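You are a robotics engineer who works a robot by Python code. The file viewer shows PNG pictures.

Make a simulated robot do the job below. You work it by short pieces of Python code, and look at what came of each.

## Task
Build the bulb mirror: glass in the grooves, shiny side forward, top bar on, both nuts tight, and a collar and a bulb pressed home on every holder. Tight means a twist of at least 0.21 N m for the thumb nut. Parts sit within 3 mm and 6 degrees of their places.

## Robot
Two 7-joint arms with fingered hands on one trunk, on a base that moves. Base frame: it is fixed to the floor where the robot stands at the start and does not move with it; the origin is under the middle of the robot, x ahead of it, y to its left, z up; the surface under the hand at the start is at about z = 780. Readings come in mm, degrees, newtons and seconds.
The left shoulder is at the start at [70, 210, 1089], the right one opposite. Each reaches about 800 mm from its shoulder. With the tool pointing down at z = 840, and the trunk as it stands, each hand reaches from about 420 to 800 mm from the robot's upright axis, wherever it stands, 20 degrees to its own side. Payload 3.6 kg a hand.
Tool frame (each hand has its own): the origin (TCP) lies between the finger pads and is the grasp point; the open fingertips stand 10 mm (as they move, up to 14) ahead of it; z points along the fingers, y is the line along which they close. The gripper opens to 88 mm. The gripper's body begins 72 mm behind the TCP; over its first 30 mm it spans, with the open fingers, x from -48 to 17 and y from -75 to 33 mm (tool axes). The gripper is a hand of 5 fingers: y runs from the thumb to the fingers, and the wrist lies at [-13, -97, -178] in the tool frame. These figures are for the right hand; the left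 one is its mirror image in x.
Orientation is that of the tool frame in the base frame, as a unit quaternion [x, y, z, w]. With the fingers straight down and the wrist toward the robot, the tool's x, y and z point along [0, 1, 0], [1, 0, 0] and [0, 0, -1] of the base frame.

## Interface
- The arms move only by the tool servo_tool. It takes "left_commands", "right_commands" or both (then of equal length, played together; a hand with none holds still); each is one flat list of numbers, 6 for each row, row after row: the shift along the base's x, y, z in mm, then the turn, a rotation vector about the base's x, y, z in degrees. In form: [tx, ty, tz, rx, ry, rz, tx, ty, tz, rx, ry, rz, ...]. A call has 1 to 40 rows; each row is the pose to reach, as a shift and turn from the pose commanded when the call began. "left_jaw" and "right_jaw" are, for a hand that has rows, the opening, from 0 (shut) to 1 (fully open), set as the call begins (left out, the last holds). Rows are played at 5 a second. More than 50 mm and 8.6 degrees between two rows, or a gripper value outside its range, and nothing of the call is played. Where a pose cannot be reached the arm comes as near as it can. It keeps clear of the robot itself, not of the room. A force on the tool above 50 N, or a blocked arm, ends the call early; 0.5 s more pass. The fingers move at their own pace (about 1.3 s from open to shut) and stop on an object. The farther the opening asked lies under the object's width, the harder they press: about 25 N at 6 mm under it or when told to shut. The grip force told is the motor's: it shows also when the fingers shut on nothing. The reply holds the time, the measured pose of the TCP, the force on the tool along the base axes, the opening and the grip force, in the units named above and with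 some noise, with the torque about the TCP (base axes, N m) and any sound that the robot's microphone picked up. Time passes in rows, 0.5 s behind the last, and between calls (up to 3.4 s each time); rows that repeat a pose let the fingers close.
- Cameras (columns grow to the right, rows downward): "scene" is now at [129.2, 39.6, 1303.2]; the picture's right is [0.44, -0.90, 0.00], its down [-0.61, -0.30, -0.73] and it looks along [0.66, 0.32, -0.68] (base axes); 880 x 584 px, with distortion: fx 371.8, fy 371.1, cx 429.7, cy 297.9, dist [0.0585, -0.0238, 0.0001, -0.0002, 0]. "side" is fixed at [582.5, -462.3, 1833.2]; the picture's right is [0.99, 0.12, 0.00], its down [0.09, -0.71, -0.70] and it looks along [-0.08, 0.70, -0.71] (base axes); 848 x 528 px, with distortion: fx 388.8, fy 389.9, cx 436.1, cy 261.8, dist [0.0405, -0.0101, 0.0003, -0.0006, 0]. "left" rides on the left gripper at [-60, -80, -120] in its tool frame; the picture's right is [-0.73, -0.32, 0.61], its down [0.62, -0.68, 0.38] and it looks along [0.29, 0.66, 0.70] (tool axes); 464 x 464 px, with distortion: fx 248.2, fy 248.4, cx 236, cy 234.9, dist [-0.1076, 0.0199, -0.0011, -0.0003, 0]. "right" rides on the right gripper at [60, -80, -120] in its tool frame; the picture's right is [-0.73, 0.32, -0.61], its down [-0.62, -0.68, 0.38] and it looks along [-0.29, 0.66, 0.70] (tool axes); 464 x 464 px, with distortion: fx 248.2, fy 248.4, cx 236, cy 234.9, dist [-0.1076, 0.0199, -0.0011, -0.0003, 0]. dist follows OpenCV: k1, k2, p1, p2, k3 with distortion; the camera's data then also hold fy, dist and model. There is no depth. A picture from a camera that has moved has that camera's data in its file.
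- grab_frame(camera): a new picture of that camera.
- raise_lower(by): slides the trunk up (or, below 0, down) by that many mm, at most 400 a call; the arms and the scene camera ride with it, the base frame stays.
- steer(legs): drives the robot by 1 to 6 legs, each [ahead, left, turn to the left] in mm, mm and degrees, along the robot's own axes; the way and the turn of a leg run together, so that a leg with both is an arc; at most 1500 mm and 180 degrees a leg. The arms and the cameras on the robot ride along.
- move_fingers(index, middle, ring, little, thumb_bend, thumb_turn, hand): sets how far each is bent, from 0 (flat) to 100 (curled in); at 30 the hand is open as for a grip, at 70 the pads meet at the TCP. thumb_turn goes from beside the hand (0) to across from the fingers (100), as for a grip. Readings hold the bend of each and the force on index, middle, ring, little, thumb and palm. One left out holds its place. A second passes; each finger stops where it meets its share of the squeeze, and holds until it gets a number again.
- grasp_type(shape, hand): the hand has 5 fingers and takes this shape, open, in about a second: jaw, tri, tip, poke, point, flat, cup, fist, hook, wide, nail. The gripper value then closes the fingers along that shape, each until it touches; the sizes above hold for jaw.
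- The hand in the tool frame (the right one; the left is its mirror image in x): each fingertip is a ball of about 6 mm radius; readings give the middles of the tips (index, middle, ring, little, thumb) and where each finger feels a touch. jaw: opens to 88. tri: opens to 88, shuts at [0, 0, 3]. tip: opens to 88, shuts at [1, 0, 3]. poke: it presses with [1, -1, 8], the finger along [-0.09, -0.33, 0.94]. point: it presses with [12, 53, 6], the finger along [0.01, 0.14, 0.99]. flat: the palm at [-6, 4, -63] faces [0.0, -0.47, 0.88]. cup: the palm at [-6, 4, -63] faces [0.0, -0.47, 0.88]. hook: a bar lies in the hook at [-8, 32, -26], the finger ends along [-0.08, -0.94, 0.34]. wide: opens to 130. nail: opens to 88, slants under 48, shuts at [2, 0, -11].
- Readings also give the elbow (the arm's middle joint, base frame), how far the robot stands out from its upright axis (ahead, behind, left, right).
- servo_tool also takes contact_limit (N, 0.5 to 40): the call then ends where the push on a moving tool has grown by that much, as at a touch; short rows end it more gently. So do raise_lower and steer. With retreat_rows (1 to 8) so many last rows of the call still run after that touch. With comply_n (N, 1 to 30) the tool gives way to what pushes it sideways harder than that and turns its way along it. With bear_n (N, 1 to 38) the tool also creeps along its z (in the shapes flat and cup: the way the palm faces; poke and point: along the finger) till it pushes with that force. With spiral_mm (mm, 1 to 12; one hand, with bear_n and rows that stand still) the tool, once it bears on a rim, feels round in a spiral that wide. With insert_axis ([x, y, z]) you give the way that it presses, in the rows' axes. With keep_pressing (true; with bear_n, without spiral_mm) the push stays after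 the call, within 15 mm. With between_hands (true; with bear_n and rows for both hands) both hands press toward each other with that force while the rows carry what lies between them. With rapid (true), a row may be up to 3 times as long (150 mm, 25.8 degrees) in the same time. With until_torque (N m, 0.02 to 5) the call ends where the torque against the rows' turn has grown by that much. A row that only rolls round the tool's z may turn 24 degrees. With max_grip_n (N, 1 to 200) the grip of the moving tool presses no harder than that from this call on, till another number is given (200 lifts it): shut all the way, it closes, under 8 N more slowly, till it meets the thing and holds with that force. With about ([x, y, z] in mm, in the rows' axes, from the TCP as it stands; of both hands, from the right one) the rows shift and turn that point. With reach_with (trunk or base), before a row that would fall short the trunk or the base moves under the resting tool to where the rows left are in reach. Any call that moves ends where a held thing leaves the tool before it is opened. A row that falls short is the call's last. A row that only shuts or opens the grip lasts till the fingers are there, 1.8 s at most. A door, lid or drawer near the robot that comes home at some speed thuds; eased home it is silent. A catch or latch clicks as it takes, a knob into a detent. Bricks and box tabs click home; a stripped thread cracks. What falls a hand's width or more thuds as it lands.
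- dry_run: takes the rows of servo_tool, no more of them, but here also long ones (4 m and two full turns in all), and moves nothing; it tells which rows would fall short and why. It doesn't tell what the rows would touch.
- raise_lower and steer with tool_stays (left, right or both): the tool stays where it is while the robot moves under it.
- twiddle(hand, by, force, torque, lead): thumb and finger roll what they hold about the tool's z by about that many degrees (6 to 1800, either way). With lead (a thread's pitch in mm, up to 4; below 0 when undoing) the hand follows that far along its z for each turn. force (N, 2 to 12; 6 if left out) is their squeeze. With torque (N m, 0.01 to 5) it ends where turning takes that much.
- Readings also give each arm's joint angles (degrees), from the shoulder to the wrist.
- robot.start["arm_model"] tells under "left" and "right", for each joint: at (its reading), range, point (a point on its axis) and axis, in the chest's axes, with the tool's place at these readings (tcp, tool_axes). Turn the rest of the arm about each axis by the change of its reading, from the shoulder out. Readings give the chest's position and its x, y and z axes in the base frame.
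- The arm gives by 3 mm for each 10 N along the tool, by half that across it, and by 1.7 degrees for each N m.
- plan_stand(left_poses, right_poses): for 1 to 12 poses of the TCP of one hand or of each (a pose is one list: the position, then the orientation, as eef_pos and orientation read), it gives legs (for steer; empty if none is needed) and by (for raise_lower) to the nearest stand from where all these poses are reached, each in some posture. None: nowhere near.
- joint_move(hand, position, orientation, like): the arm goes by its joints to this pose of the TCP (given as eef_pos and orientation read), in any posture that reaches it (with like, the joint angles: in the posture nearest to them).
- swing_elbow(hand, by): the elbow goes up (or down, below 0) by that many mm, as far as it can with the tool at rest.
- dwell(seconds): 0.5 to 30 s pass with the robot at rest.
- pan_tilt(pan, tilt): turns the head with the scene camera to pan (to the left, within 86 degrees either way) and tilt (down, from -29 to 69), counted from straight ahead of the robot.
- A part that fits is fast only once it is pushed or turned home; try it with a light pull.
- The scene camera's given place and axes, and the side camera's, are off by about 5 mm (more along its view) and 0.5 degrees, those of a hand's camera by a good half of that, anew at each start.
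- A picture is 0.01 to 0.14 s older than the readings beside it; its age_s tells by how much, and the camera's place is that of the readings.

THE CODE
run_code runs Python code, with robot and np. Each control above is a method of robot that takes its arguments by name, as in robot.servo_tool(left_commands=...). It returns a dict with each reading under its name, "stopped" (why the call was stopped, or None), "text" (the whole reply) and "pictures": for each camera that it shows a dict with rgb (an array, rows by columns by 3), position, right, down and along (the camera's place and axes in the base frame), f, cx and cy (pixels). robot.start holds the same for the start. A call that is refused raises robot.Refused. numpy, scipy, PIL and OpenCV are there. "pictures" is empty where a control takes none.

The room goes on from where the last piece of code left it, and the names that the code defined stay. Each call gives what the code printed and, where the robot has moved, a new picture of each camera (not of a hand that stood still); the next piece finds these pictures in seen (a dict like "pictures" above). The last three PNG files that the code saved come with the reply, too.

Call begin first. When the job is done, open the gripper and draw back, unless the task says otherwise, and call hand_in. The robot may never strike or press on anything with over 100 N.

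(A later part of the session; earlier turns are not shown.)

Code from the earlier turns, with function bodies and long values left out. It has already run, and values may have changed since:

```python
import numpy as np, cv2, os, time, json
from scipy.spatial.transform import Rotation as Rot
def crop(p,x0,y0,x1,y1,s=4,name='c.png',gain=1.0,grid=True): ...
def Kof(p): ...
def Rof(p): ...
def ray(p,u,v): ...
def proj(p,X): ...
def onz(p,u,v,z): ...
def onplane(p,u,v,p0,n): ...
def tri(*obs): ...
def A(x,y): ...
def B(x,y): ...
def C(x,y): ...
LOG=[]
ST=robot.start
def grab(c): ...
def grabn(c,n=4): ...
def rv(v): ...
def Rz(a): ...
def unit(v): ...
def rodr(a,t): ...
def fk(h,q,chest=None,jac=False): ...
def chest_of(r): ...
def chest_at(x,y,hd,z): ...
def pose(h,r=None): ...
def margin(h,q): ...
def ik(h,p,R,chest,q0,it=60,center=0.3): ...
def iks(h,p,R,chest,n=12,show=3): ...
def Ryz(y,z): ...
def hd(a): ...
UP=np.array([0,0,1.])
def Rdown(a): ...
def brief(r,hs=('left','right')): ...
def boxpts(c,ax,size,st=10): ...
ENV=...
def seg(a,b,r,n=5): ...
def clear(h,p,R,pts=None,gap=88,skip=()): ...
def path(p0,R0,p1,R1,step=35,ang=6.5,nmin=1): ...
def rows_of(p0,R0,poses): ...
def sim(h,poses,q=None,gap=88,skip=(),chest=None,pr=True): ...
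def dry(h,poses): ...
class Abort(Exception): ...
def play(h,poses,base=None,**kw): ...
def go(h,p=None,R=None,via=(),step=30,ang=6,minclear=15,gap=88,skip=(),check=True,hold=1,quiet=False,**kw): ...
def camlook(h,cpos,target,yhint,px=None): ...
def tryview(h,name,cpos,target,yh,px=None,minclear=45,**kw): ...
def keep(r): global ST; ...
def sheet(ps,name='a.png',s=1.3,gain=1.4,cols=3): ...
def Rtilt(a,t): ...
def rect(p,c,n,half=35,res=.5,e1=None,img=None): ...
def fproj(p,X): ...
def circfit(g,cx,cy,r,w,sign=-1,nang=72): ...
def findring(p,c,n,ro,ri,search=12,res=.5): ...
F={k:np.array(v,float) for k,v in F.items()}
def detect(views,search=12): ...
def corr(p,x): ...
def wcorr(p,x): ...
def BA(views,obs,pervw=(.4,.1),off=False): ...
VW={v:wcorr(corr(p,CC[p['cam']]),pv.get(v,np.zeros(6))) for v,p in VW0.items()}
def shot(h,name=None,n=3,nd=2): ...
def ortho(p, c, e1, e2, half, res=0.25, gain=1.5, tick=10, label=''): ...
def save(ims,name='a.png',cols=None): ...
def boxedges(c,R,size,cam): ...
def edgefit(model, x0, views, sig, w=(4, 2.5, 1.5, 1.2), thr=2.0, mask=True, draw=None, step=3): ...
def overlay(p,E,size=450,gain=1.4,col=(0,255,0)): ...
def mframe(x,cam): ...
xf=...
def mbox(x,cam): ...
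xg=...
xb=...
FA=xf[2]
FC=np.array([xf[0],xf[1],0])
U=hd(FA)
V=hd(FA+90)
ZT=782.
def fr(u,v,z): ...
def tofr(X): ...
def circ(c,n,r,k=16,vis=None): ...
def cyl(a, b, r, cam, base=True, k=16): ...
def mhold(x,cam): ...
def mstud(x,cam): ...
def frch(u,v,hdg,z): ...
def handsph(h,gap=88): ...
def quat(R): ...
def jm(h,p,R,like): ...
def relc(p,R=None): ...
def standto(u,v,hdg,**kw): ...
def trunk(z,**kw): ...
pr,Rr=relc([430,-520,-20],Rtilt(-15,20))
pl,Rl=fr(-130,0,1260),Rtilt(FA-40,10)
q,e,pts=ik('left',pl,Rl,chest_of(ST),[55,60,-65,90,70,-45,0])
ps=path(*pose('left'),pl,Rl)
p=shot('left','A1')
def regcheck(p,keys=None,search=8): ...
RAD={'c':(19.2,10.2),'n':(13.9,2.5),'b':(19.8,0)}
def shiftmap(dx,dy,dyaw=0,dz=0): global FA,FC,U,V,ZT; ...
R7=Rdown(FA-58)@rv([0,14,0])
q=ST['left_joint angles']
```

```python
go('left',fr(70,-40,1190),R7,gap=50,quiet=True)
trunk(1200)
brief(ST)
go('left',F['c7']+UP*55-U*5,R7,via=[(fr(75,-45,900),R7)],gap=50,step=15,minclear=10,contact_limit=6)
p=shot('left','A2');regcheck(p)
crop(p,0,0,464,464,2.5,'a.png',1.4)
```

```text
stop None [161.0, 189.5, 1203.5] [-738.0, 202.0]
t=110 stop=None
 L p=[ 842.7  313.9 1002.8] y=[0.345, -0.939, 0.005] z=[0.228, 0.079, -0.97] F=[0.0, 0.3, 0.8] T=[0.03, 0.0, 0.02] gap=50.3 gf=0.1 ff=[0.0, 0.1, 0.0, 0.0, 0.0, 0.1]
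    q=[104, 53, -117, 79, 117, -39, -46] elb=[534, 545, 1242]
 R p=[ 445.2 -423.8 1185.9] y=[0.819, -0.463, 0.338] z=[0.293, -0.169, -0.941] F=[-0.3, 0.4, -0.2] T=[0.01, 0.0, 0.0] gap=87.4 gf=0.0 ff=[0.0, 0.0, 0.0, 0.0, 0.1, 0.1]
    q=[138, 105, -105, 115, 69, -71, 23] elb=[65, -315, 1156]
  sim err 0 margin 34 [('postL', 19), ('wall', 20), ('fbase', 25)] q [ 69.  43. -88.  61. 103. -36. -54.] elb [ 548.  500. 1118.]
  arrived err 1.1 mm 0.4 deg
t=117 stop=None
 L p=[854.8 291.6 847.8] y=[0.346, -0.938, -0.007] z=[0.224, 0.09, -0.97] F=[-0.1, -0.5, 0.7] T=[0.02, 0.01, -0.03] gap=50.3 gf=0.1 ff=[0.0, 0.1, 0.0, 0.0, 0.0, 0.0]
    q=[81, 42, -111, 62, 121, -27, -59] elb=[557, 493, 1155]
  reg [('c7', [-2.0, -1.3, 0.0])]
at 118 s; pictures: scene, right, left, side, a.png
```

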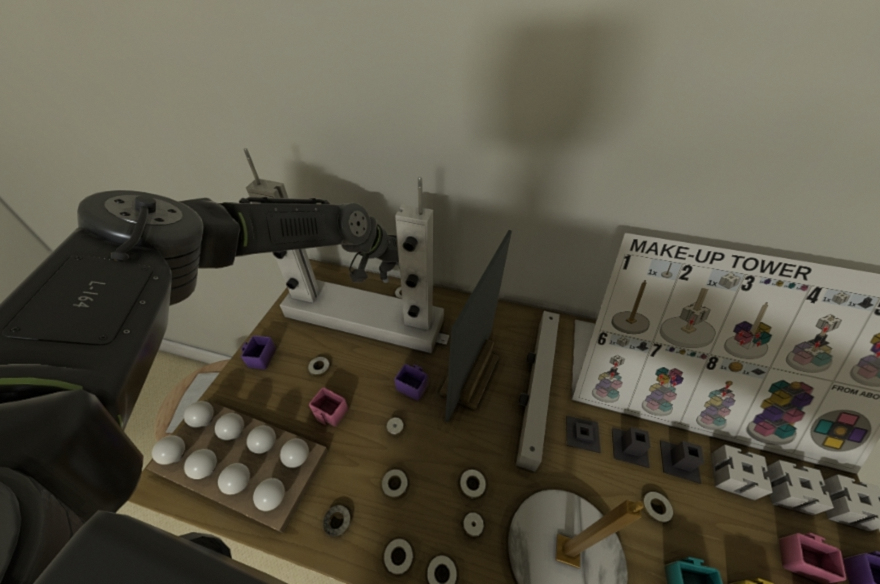

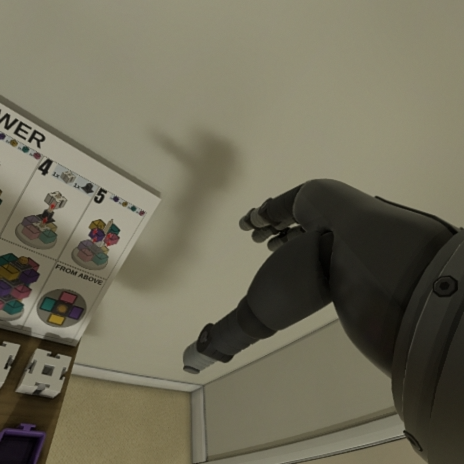

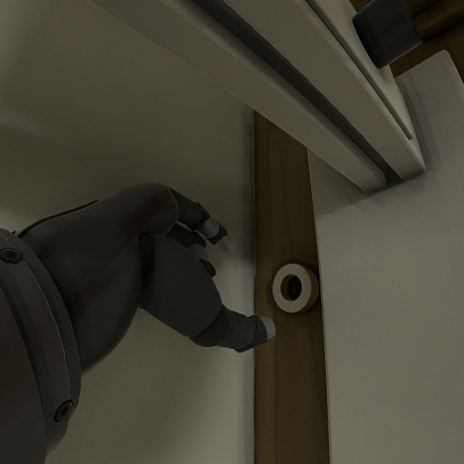

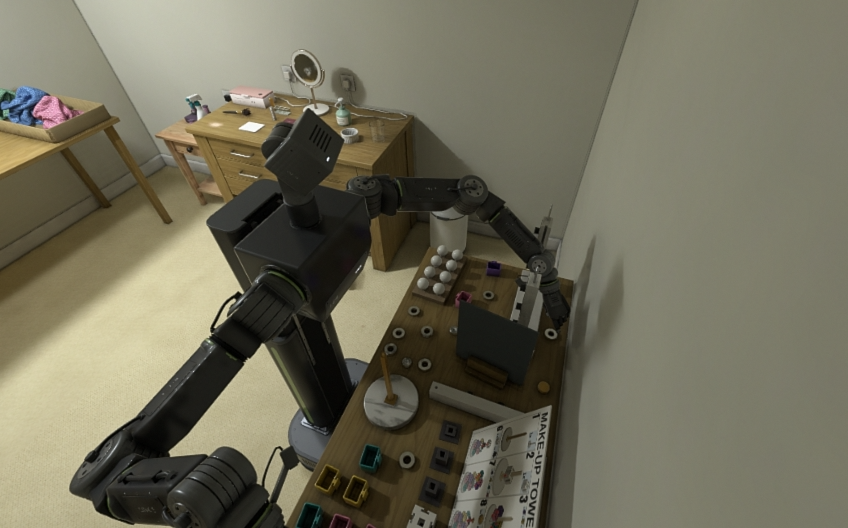

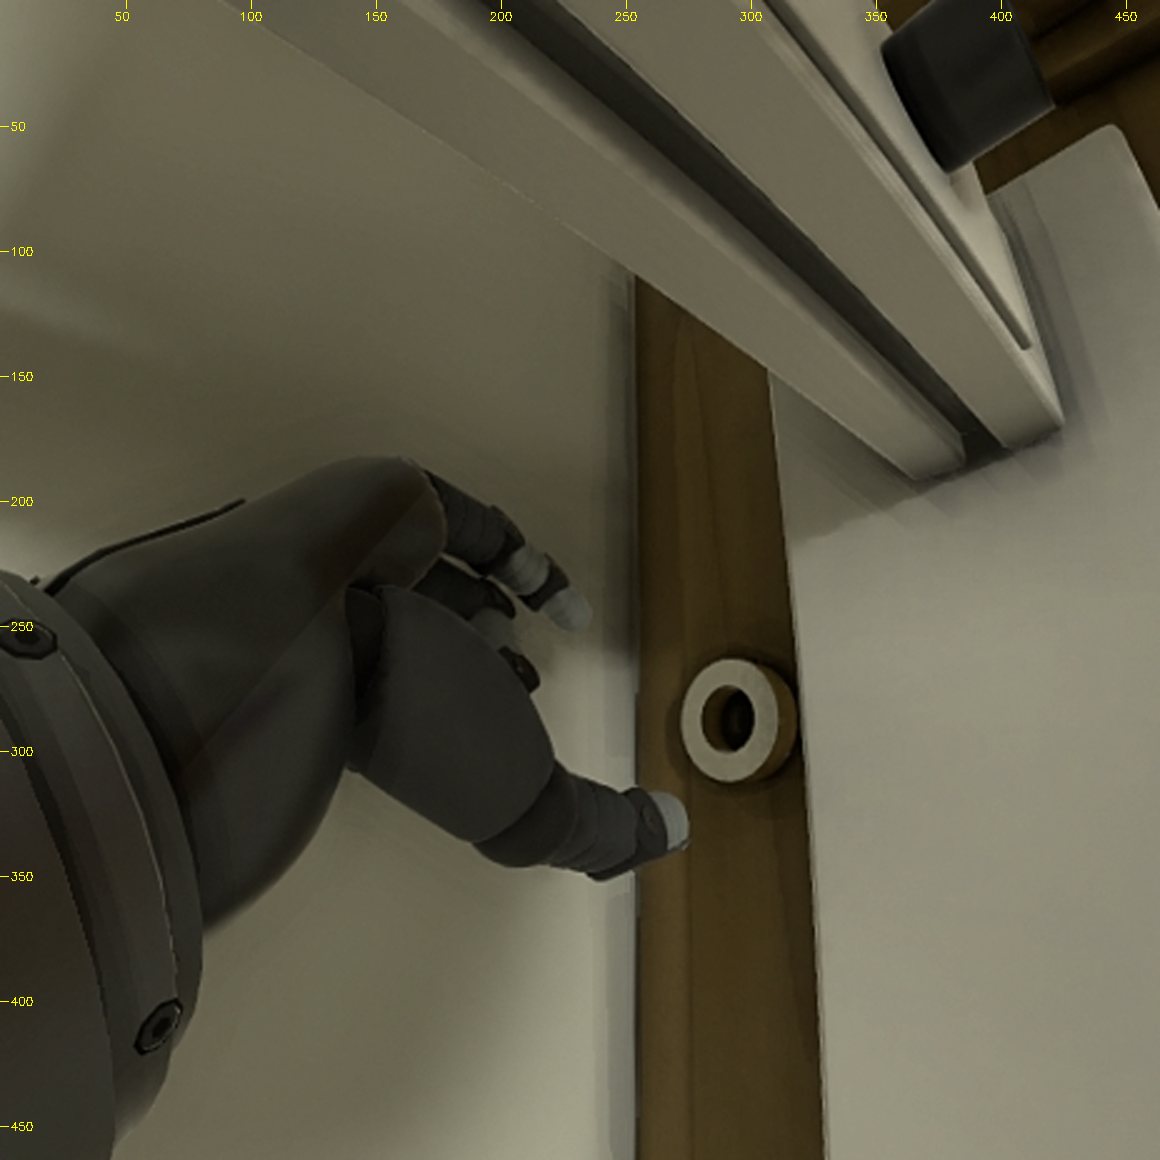

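```python
def mring(x,cam):
    c=np.array(x[:3]);return cyl(c-UP*x[3],c,x[4],cam)+circ(c,UP,x[5])
c=F['c7']+[-2,-1.3,0]
xr=edgefit(mring,[*c,10,19.2,10.2],[p],[2,2,3,2,.05,.3],w=(2,1.5,1.2),draw='a.png',step=2,thr=1)
edgefit(mframe,xf,[p],[3,3,.01,.01,.01,.01,.01,3],w=(5,3,1.5,1.2),thr=1)
save([ortho(p,fr(0,-100,880),U,-UP,(25,70),.15,0,5),ortho(p,fr(0,-110,822),U,V,(40,40),.15,0,5)],'b.png')
```

```text
edgefit n [106] med 0.08 x [860.58, 288.83, 790.0, 9.94, 19.19, 10.61]
numpy/lib/_function_base_impl.py:1305: RuntimeWarning: invalid value encountered in subtract
  out[tuple(slice1)] = (f[tuple(slice4)] - f[tuple(slice2)]) / (2. * ax_dx)
numpy/lib/_function_base_impl.py:1327: RuntimeWarning: invalid value encountered in subtract
  out[tuple(slice1)] = (f[tuple(slice2)] - f[tuple(slice3)]) / dx_0
numpy/lib/_function_base_impl.py:1334: RuntimeWarning: invalid value encountered in subtract
  out[tuple(slice1)] = (f[tuple(slice2)] - f[tuple(slice3)]) / dx_n
edgefit n [107] med 0.2 x [780.6, 366.07, -11.88, 1081.94, 49.48, 29.42, 250.15, 818.11]
at 118 s; pictures: a.png, b.png
```

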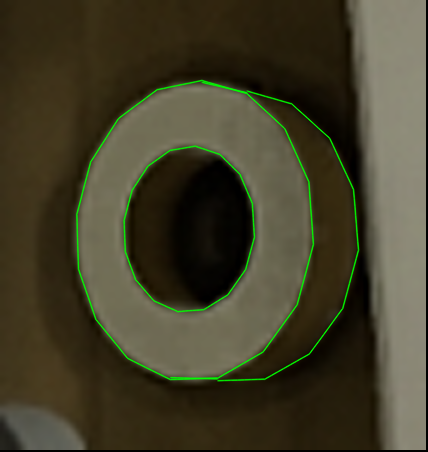

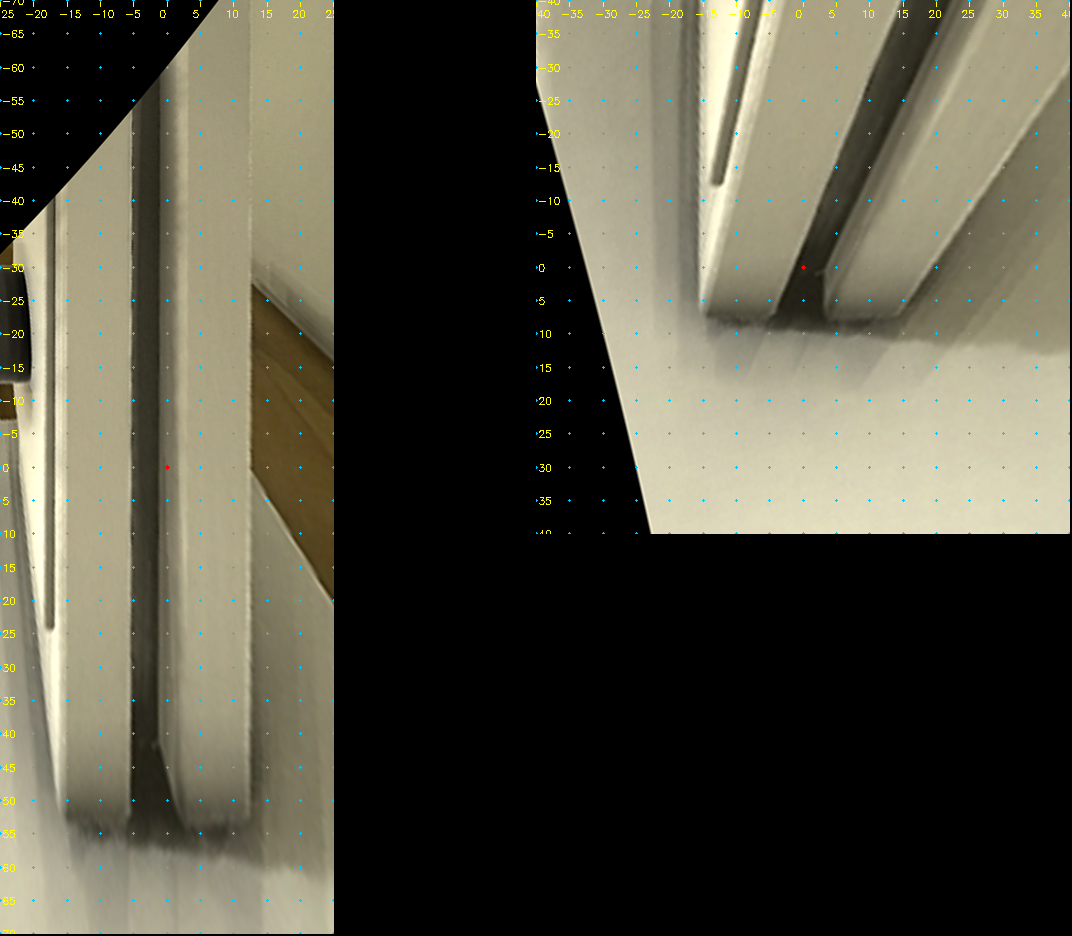

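```python
def tipmid(h):
    t=np.array(ST[h+'_fingertips']);n={'tri':2,'tip':1,'nail':1}.get(ST[h+'_shape'],2);return (t[:n].mean(0)+t[4])/2
def settle(h,p,R,tol=.5,n=3,**kw):
    for i in range(n):
        rs=[robot.dwell(seconds=.5) for _ in range(2)];keep(rs[-1])
        pp=np.mean([pose(h,r)[0] for r in rs],0);RR=Rot.from_matrix([pose(h,r)[1] for r in rs]).mean().as_matrix()
        e=p-pp;w=np.degrees(Rot.from_matrix(R@RR.T).as_rotvec())
        if np.linalg.norm(e)<tol and np.linalg.norm(w)<.3: break
        if np.linalg.norm(e)>12: raise Abort('settle far %s'%e)
        keep(robot.servo_tool(**{h+'_commands':[float(a) for a in np.r_[e,w]]*2},**kw))
    print('  settle e',e.round(2).tolist(),w.round(2).tolist())
def rel(h,d,w=(0,0,0),step=2.,hold=0,n=None,pr=True,**kw):
    d=np.array(d,float);w=np.array(w,float);n=n or max(1,int(np.ceil(max(np.linalg.norm(d)/step,np.linalg.norm(w)/4))))
    rows=[np.r_[d,w]*(i+1)/n for i in range(n)]+[np.r_[d,w]]*hold
    r=keep(robot.servo_tool(**{h+'_commands':[float(a) for a in np.concatenate(rows)]},**kw))
    if pr: brief(r,(h,))
    return r
tm=np.array([-.4,0,3.2]);tgt=np.array([xr[0],xr[1],786.5])-R7@tm
go('left',tgt+UP*14,R7,gap=50,step=10,minclear=-5,contact_limit=5,skip=('table',))
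settle('left',tgt+UP*14,R7)
p=shot('left');xr2=edgefit(mring,xr,[p],[2,2,3,.1,.05,.3],w=(2,1.5,1.2),draw='a.png',step=2,thr=1)
r=rel('left',[0,0,-18],step=1.5,contact_limit=2.5)
print(pose('left')[0]+R7@tipmid('left'),r['left_fingertips'])
```

```text
sim err 0 margin 42 [('fbase', 12), ('wall', 15), ('postL', 31)] q [ 66.  38. -90.  51. 112. -32. -65.] elb [ 552.  472. 1100.]
  arrived err 0.9 mm 0.2 deg
t=120 stop=None
 L p=[859.6 288.4 803.1] y=[0.343, -0.939, -0.0] z=[0.223, 0.082, -0.971] F=[0.0, 0.4, 0.2] T=[-0.02, -0.01, 0.0] gap=50.3 gf=0.1 ff=[0.0, 0.1, 0.1, 0.0, 0.1, 0.0]
    q=[72, 38, -104, 52, 125, -28, -68] elb=[558, 474, 1118]
  settle e [1.32, -0.71, 0.4] [-0.03, 0.35, 0.05]
edgefit n [82] med 0.07 x [860.13, 289.17, 791.05, 9.93, 19.19, 10.59]
  >> left_touch: [[-2.3, 34.8, 10.1], -, -, -, -]
  >> stopped in row 12 (left hand): the force on the tool changed by as much as was asked; the commanded pose now lies on the row's line, as far along as the tool got
t=129 stop=stopped in row 12 (left hand): the force on the tool changed by as much as was asked; the commanded pose now lies on the row's line, as far along as the tool got
 L p=[861.6 289.  790.7] y=[0.343, -0.939, -0.0] z=[0.224, 0.082, -0.971] F=[-0.6, 0.0, 2.0] T=[-0.06, -0.02, -0.01] gap=54.4 gf=0.0 ff=[1.4, 0.1, 0.1, 0.0, 0.1, 0.0]
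    q=[69, 36, -100, 48, 125, -29, -72] elb=[555, 466, 1108]
[861.8 289.2 787.4] [[-0.8, 32.4, 4.1], [6.9, -3.2, -39.9], [21.7, -5.2, -47.3], [29.7, -7.0, -52.2], [-0.3, -32.7, 2.4]]
at 129 s; pictures: scene, left, side, a.png
```

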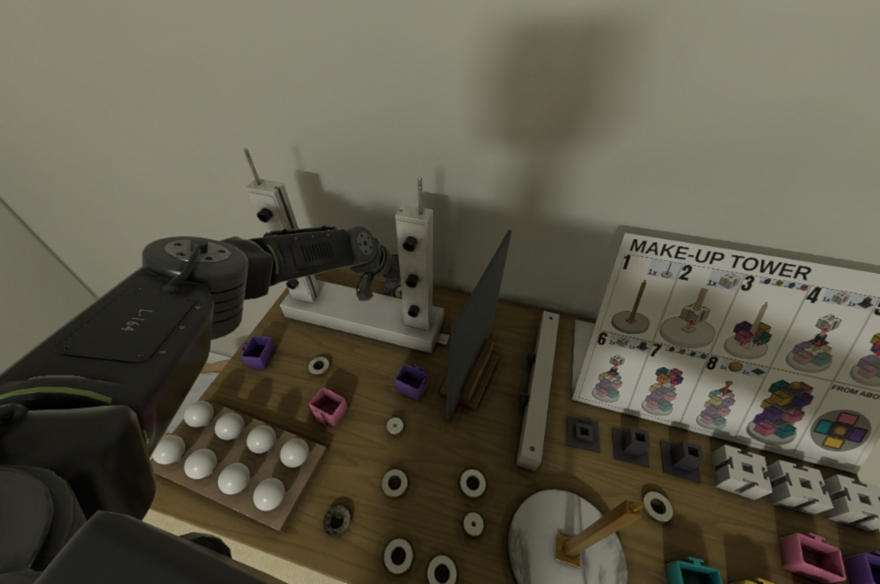

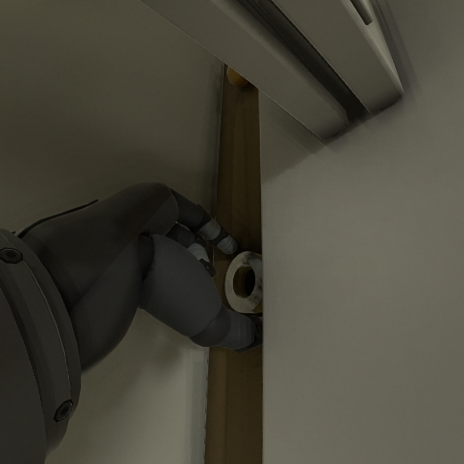

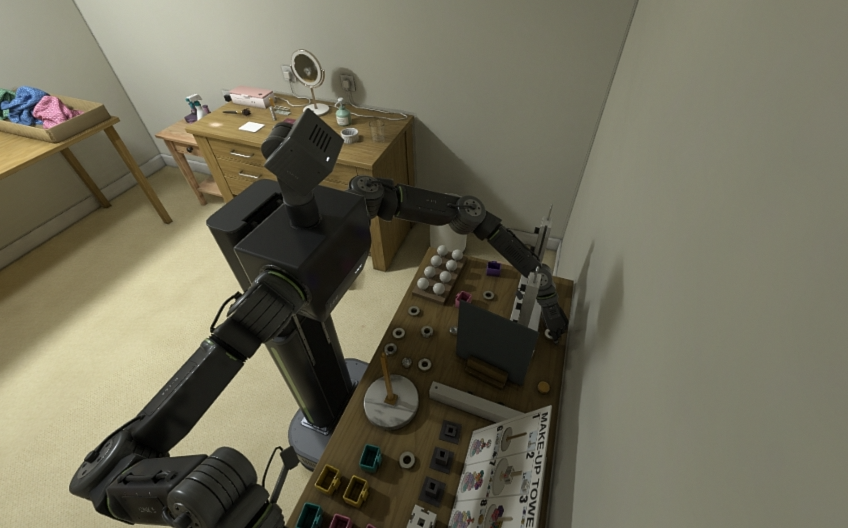

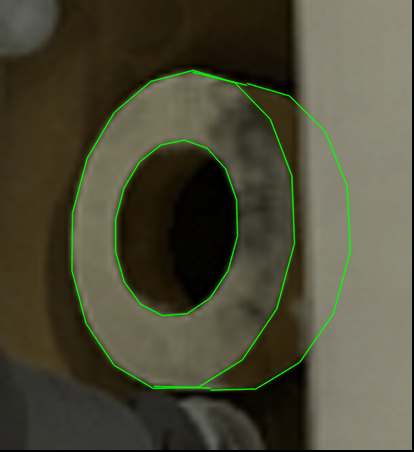

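```python
rs=[robot.dwell(seconds=.5) for _ in range(8)];keep(rs[-1])
a=np.array([pose('left',r)[0] for r in rs]);print(a.T.round(2).tolist())
print([np.degrees(Rot.from_matrix(pose('left',r)[1]@R7.T).as_rotvec()).round(2).tolist() for r in rs])
print([r['left_mean force'] for r in rs])
e=np.array([xr2[0],xr2[1],0])-(a.mean(0)+R7@tm)*[1,1,0];print(e)
rel('left',e+[0,0,.5],n=2,hold=1)
r=rel('left',[0,0,0],n=1,hold=4,left_jaw=0,max_grip_n=9)
print(r['left_fingertips'])
```

```text
>> left_touch: [[-3.4, 36.2, 10.4], -, -, -, -]
[[861.6, 861.6, 861.5, 860.9, 861.6, 861.5, 860.4, 860.4], [289.0, 288.6, 288.5, 289.6, 289.6, 289.7, 289.3, 289.3], [790.6, 789.4, 789.9, 791.1, 789.8, 790.3, 789.4, 788.9]]
[[-0.07, 0.21, -0.03], [0.05, 0.23, -0.02], [0.05, 0.23, -0.02], [-0.07, 0.21, -0.03], [0.05, 0.23, -0.02], [0.05, 0.23, -0.02], [-0.07, 0.21, -0.03], [0.05, 0.23, -0.02]]
[[-0.58, 0.12, 1.1], [0.18, -0.35, 0.56], [0.14, -0.09, 0.49], [-0.17, -0.14, 1.04], [0.07, -0.4, 1.17], [-0.34, 0.18, 0.78], [-0.52, 0.83, 1.71], [0.23, 0.13, 0.86]]
[-1.4 -0.2  0. ]
  >> left_touch: [[-1.6, 35.7, 9.6], -, -, -, -]
t=134 stop=None
 L p=[860.1 288.3 789.3] y=[0.343, -0.939, 0.0] z=[0.225, 0.082, -0.971] F=[0.6, 0.8, 1.2] T=[-0.04, -0.02, -0.01] gap=52.3 gf=0.0 ff=[1.2, 0.0, 0.1, 0.0, 0.2, 0.1]
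    q=[69, 36, -101, 48, 125, -29, -71] elb=[556, 466, 1105]
  >> left_touch: [[0.6, 18.8, 3.7], -, -, -, [0.4, -19.7, 2.5]]
t=136 stop=None
 L p=[860.  288.1 790.5] y=[0.344, -0.939, -0.002] z=[0.225, 0.084, -0.971] F=[-0.2, -1.2, 2.3] T=[-0.04, -0.02, -0.03] gap=32.1 gf=9.2 ff=[8.9, 0.1, 0.1, 0.0, 8.1, 0.1]
    q=[69, 36, -101, 48, 125, -29, -71] elb=[560, 466, 1103]
[[0.4, 22.2, 2.9], [6.2, -3.1, -43.2], [20.8, -6.6, -48.9], [29.3, -7.3, -53.5], [0.1, -22.3, 2.0]]
at 136 s; pictures: scene, left, side
```

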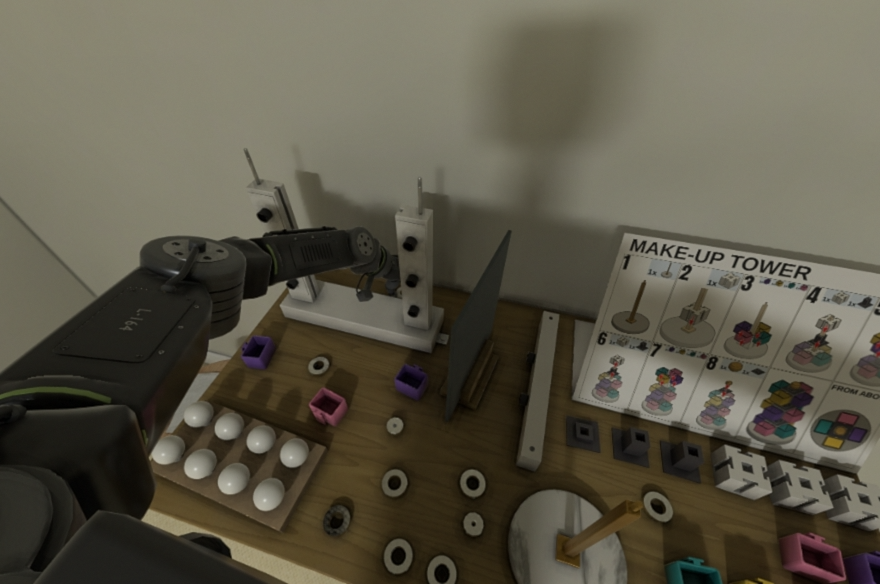

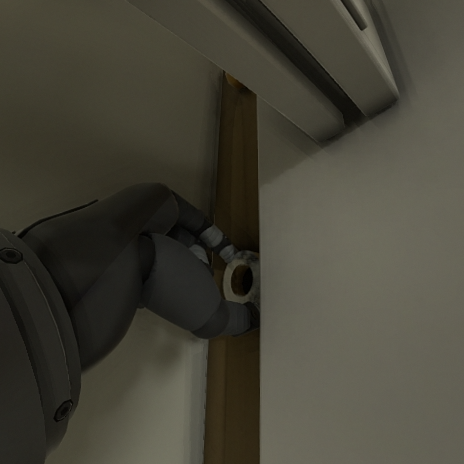

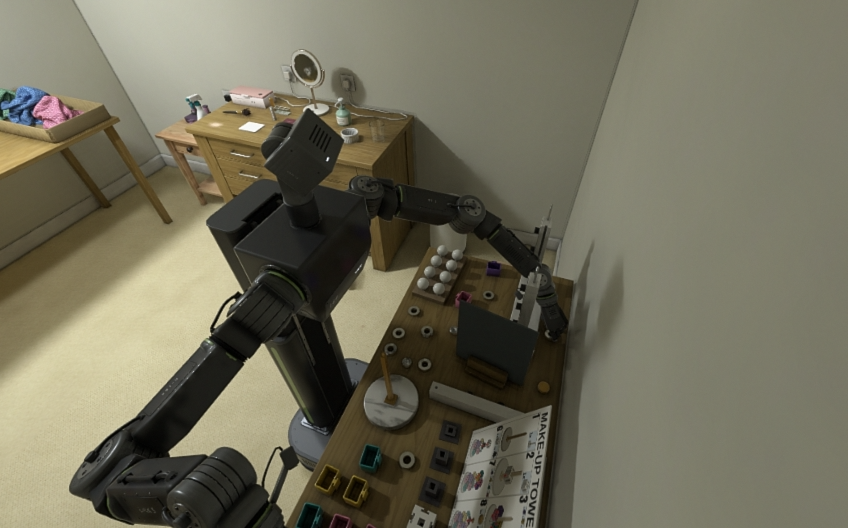

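```python
r=rel('left',[0,0,12],step=4,hold=1)
go('left',fr(80,-50,865),R7,gap=35,step=10,minclear=0,skip=('table',))
p=shot('left');crop(p,150,180,350,380,5,'a.png',1.8)
```

```text
>> left_touch: [[0.4, 17.9, 3.4], -, -, -, [0.4, -18.1, 1.6]]
t=137 stop=None
 L p=[860.2 288.1 802.5] y=[0.344, -0.939, -0.002] z=[0.223, 0.084, -0.971] F=[0.4, 0.4, -0.3] T=[-0.02, 0.0, 0.0] gap=32.0 gf=4.0 ff=[4.5, 0.0, 0.1, 0.1, 4.5, 0.0]
    q=[71, 37, -102, 51, 123, -28, -68] elb=[559, 472, 1114]
  sim err 0 margin 44 [('fbase', 15), ('wall', 17), ('postL', 23)] q [ 71.  47. -90.  66. 103. -36. -52.] elb [ 543.  516. 1133.]
  >> left_touch: [[-0.1, 17.9, 3.0], -, -, -, [-0.7, -17.9, 1.9]]
  arrived err 1.5 mm 0.1 deg
t=139 stop=None
 L p=[850.3 303.6 864.1] y=[0.344, -0.939, -0.002] z=[0.225, 0.084, -0.971] F=[-0.2, -0.9, 0.3] T=[0.02, -0.01, 0.01] gap=32.0 gf=3.8 ff=[4.3, 0.0, 0.0, 0.0, 4.4, 0.0]
    q=[82, 46, -109, 66, 118, -29, -56] elb=[552, 515, 1164]
  >> left_touch: [[0.4, 17.6, 3.3], -, -, -, [-0.1, -17.7, 2.5]]
at 140 s; pictures: scene, left, side, a.png
```

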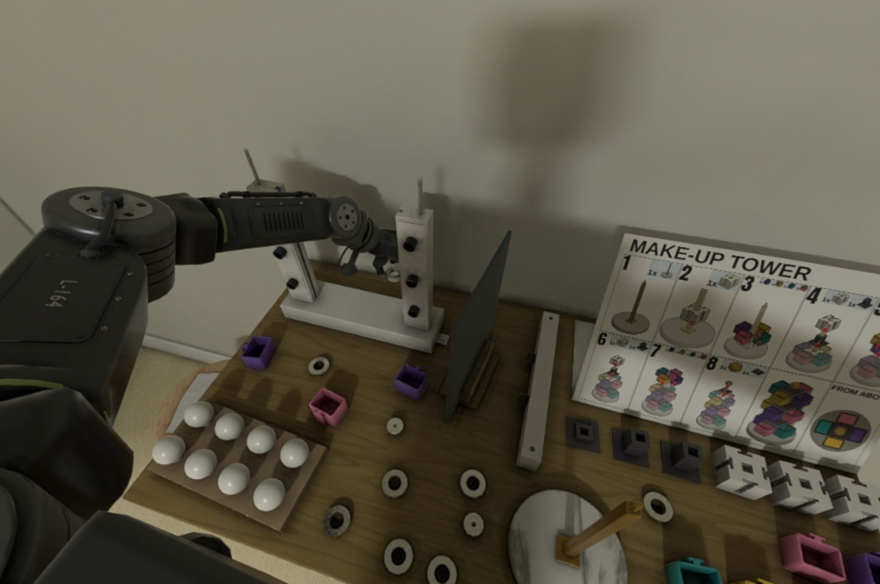

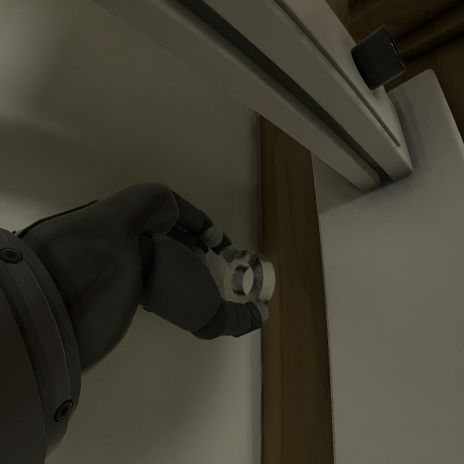

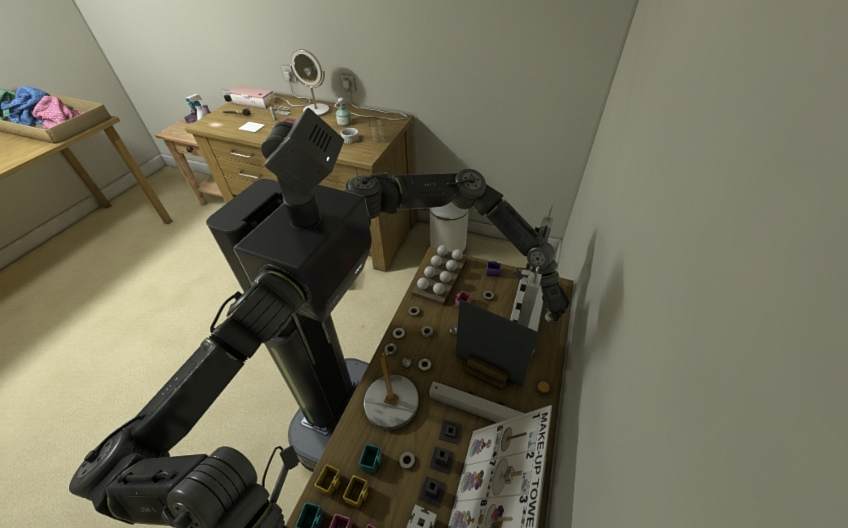

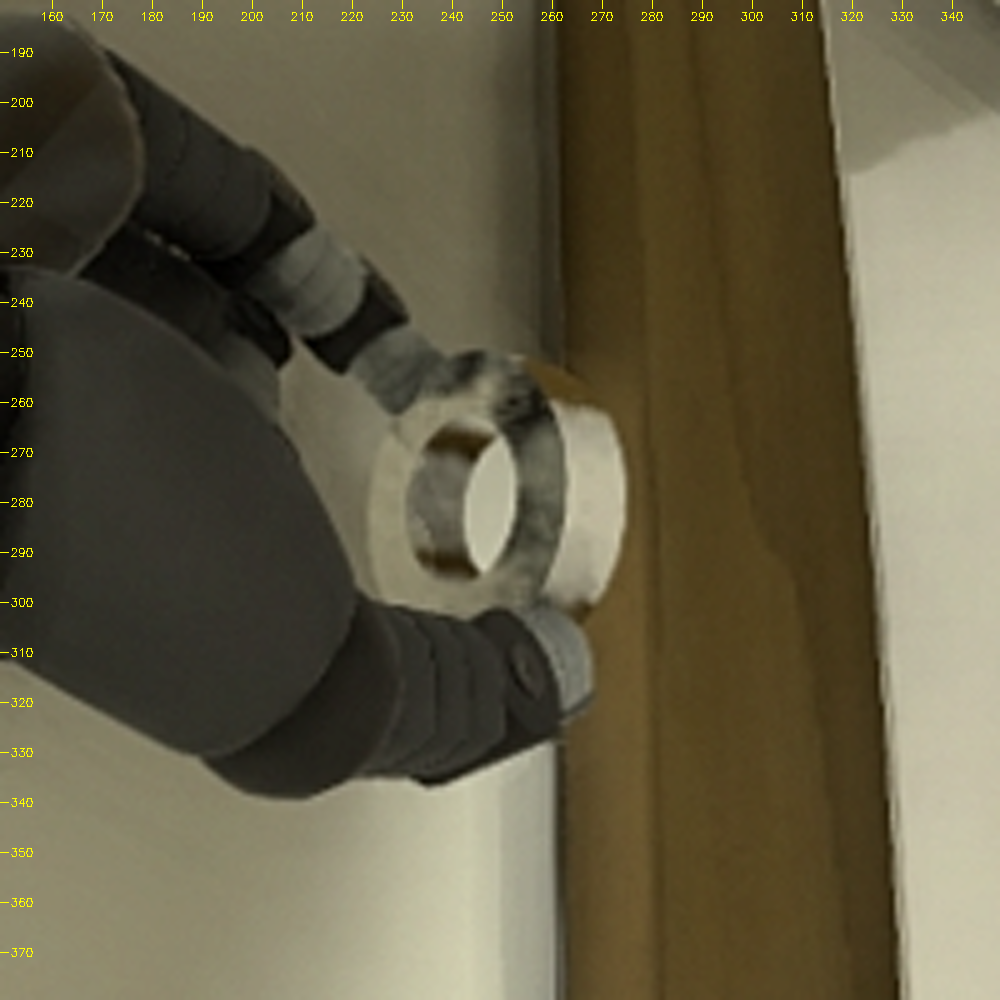

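```python
def keep(r):
    global ST
    ST={**ST,**r}; LOG.append({k:v for k,v in r.items() if k!='pictures'})
    for ln in r['text'].split('\n'):
        k=ln.split(':')[0]
        if k not in robot.start and not ln.startswith('at ') and 'mean force' not in k and 'joints allow' not in k and '_touch' not in k and not ln.startswith('stopped in row'): print('  >>',ln)
    return r
save([ortho(VW[v],fr(-200,-50,790),-V,-U,(330,230),.75,1.7,50,label=v) for v in ['L1','R11']],'a.png',2)
for k in F: print(k,tofr(F[k]).round(0),end='; ')
```

```text
c1 [-355. -115.  791.]; c2 [-286. -178.  791.]; c3 [-369. -214.  791.]; c4 [-370. -276.  791.]; c5 [-252. -292.  791.]; c6 [-132.   33.  791.]; c7 [ 93. -59. 793.]; c8 [-202. -556.  792.]; n1 [-203. -148.  795.]; n2 [-305. -304.  795.]; bf0 [-356.  -19.  825.]; bb0 [-297.  -23.  825.]; bf1 [-352.   41.  825.]; bb1 [-292.   37.  825.]; bf2 [-348.  101.  825.]; bb2 [-288.   97.  825.]; bf3 [-344.  161.  825.]; bb3 [-284.  157.  825.];
at 140 s; pictures: a.png
```

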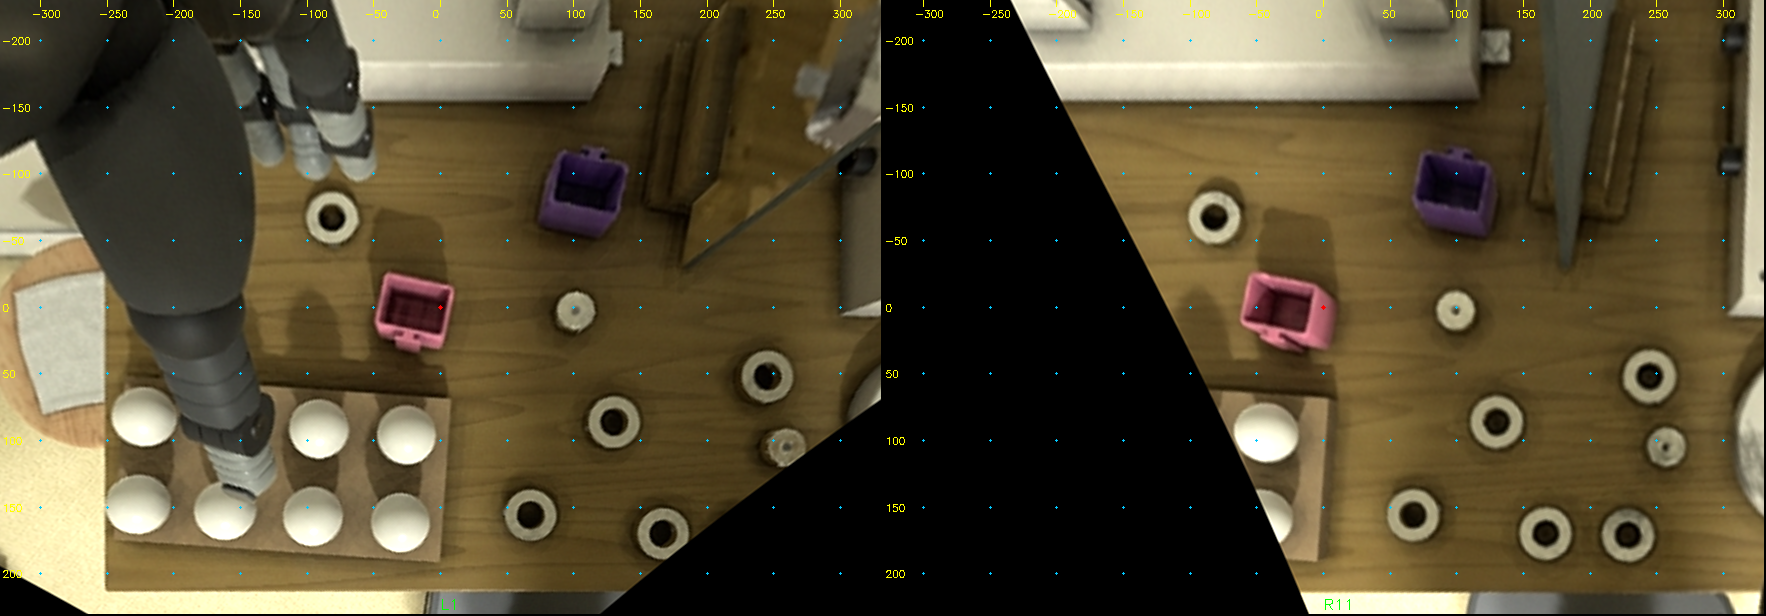

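```python
pb=onz(VW['L6'],328,361,805);print(tofr(pb))
ENV['boxes']=np.vstack([boxpts(fr(-198,-30,801),FA-8,(48,54,40),6),boxpts(fr(-117,-150,801),FA-8,(48,54,40),6),boxpts([pb[0],pb[1],801],FA,(50,56,40),6)])
ZT=781.
put=fr(-118,-55,790)
go('left',put+UP*25,R7,via=[(fr(70,-35,885),R7),(fr(-100,-35,885),R7)],gap=35,step=15,minclear=8,skip=('table',))
r=rel('left',[0,0,-30],step=1.5,contact_limit=2.5)
```

```text
[-142.9  147.4  805. ]
  sim err 0 margin 29 [('postL', 12), ('postR', 17), ('hold', 27)] q [ 52.  73. -88. 112.  52. -24.  -5.] elb [ 443.  625. 1136.]
  arrived err 1.7 mm 0.4 deg
t=144 stop=None
 L p=[653.8 337.4 815.8] y=[0.345, -0.939, 0.004] z=[0.233, 0.082, -0.969] F=[-0.5, -0.9, -0.4] T=[0.0, -0.03, -0.06] gap=31.2 gf=3.9 ff=[4.1, 0.1, 0.0, 0.0, 4.2, 0.0]
    q=[77, 72, -117, 114, 42, -19, 12] elb=[464, 622, 1165]
t=149 stop=stopped in row 19 (left hand): the force on the tool changed by as much as was asked; the commanded pose now lies on the row's line, as far along as the tool got
 L p=[652.2 338.2 790.4] y=[0.345, -0.939, 0.004] z=[0.233, 0.082, -0.969] F=[1.3, -0.4, 1.8] T=[0.08, -0.02, -0.02] gap=32.1 gf=5.6 ff=[5.9, 0.0, 0.1, 0.0, 7.6, 0.0]
    q=[71, 70, -114, 110, 36, -17, 16] elb=[466, 615, 1148]
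at 149 s; pictures: scene, left, side
```

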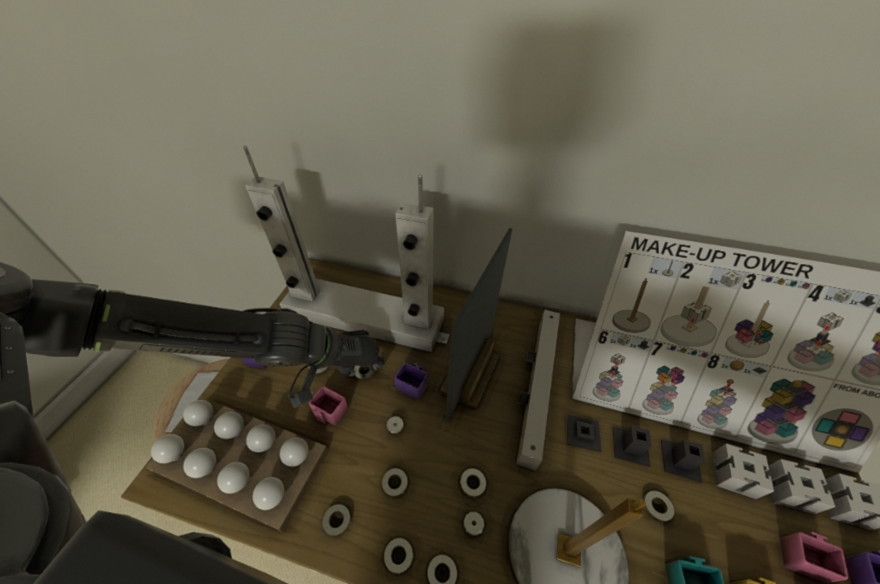

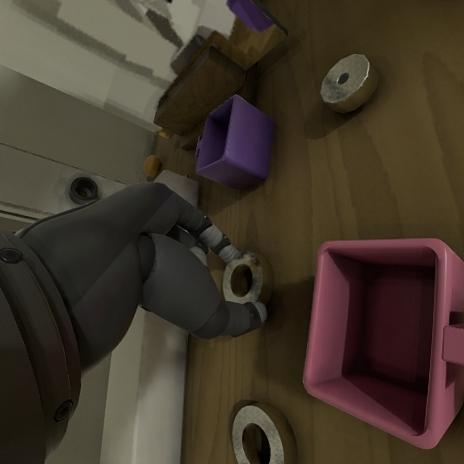

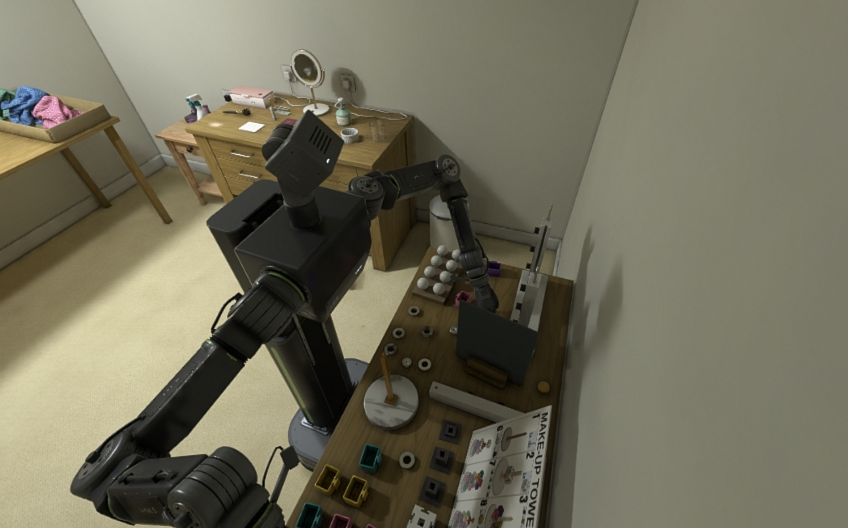

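```python
rel('left',[0,0,.7],n=1,hold=3,left_jaw=.58,pr=False)
rel('left',[0,0,60],step=10,hold=1,pr=False)
p=shot('left');d=findring(p,fr(-118,-55,791),UP,19.2,10.4);print(d,tofr(d['X']));F['c7']=d['X']
go('left',fr(-130,-55,980),R7,gap=50,quiet=True)
trunk(1398)
r=keep(robot.grasp_type(shape='jaw',hand='left'))
gc=np.array(xg[:3]);gp=np.array([gc[0],gc[1],1053-25]);Rg=Rdown(xg[3]-90);Rf=Rdown(FA)
print(tofr(gp),xg[3]-FA)
def chain(pts,step=30,ang=6):
    o=[]
    for a,b in zip(pts[:-1],pts[1:]): o+=path(*a,*b,step,ang)
    return o
for st in [None,(-570,-260,-10,1398),(-560,-220,-20,1398),(-600,-260,-10,1398)]:
    ch=chest_of(ST) if st is None else frch(*st);print(st)
    q,e,pts=ik('left',gp,Rg,ch,[70,20,-85,45,110,-65,-80]);print('  pick',q.round(0),e.round(1),pts[3].round(0))
    c,e,q=sim('left',chain([(gp,Rg),(gp+UP*355,Rg)]),q,skip=('glass',),chest=ch)
    c,e,q=sim('left',chain([(gp+UP*355,Rg),(fr(0,0,1383),Rf)]),q,skip=('glass',),chest=ch)
    c,e,q=sim('left',chain([(fr(0,0,1383),Rf),(fr(0,0,1055),Rf)]),q,skip=('glass',),chest=ch)
```

```text
{'X': array([654.1, 337.7, 791. ]), 'px': array([299.4, 288.8]), 'r': np.float64(19.026094665062132), 'rin': np.float64(10.523112599406181), 'q': np.float64(1.0), 'm': np.float32(0.9479721), 'ok': np.True_} [-118.4  -56.   791. ]
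stop None [159.7, 190.7, 1397.9] [-934.0, 6.0]
[ -67.2 -247.8 1028. ] -9.987963532183588
None
  pick [ 65.  34. -86.  79. 106. -56. -65.] 0.0 [ 554.  457. 1286.]
  sim err 0 margin 4 [('studR', 44), ('postR', 56), ('hold', 62)] q [112.  36. -93.  83. 134. -77. -50.] elb [ 558.  464. 1494.]
  sim err 0 margin 7 [('wall', 93), ('studR', 234), ('studL', 264)] q [ 128.   63. -110.   96.   87.  -72.   37.] elb [ 478.  591. 1492.]
  sim err 0 margin 12 [('postL', 61), ('studL', 84), ('postR', 90)] q [  77.   63. -104.   96.   46.  -41.   60.] elb [ 499.  586. 1356.]
(-570, -260, -10, 1398)
  pick [ 62.  40. -84.  86. 101. -52. -57.] 0.0 [ 586.  477. 1283.]
  sim err 0 margin 6 [('studR', 44), ('postR', 56), ('hold', 62)] q [111.  42. -91.  89. 130. -75. -41.] elb [ 594.  482. 1486.]
  sim err 0 margin 3 [('wall', 93), ('studR', 234), ('studL', 264)] q [ 131.   70. -110.  105.   83.  -78.   44.] elb [ 512.  618. 1478.]
  sim err 0 margin 6 [('postL', 61), ('studL', 84), ('postR', 90)] q [  78.   70. -106.  104.   39.  -45.   71.] elb [ 533.  610. 1363.]
(-560, -220, -20, 1398)
  pick [ 57.  50. -80.  96.  94. -48. -47.] 0.0 [ 629.  494. 1284.]
  sim err 0 margin 7 [('studR', 44), ('postR', 56), ('hold', 62)] q [109.  52. -87.  99. 124. -74. -30.] elb [ 643.  495. 1471.]
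  sim err 45 margin 0 [('wall', 93), ('studR', 234), ('studL', 264)] q [ 145.   82. -118.  115.   79.  -81.   50.] elb [ 558.  637. 1449.]
  sim err 27 margin 0 [('postL', 61), ('studL', 84), ('postR', 90)] q [  77.   82. -109.  115.   32.  -49.   82.] elb [ 572.  628. 1374.]
(-600, -260, -10, 1398)
  pick [ 64.  36. -83.  77. 105. -55. -63.] 0.0 [ 562.  463. 1284.]
  sim err 0 margin 4 [('studR', 44), ('postR', 56), ('hold', 62)] q [111.  38. -93.  80. 131. -77. -47.] elb [ 569.  470. 1490.]
  sim err 0 margin 6 [('wall', 93), ('studR', 234), ('studL', 264)] q [ 129.   66. -111.   97.   84.  -75.   41.] elb [ 496.  608. 1487.]
  sim err 0 margin 9 [('postL', 61), ('studL', 84), ('postR', 90)] q [  78.   66. -105.   97.   44.  -43.   67.] elb [ 517.  600. 1360.]
at 159 s; pictures: scene, right, left, side
```

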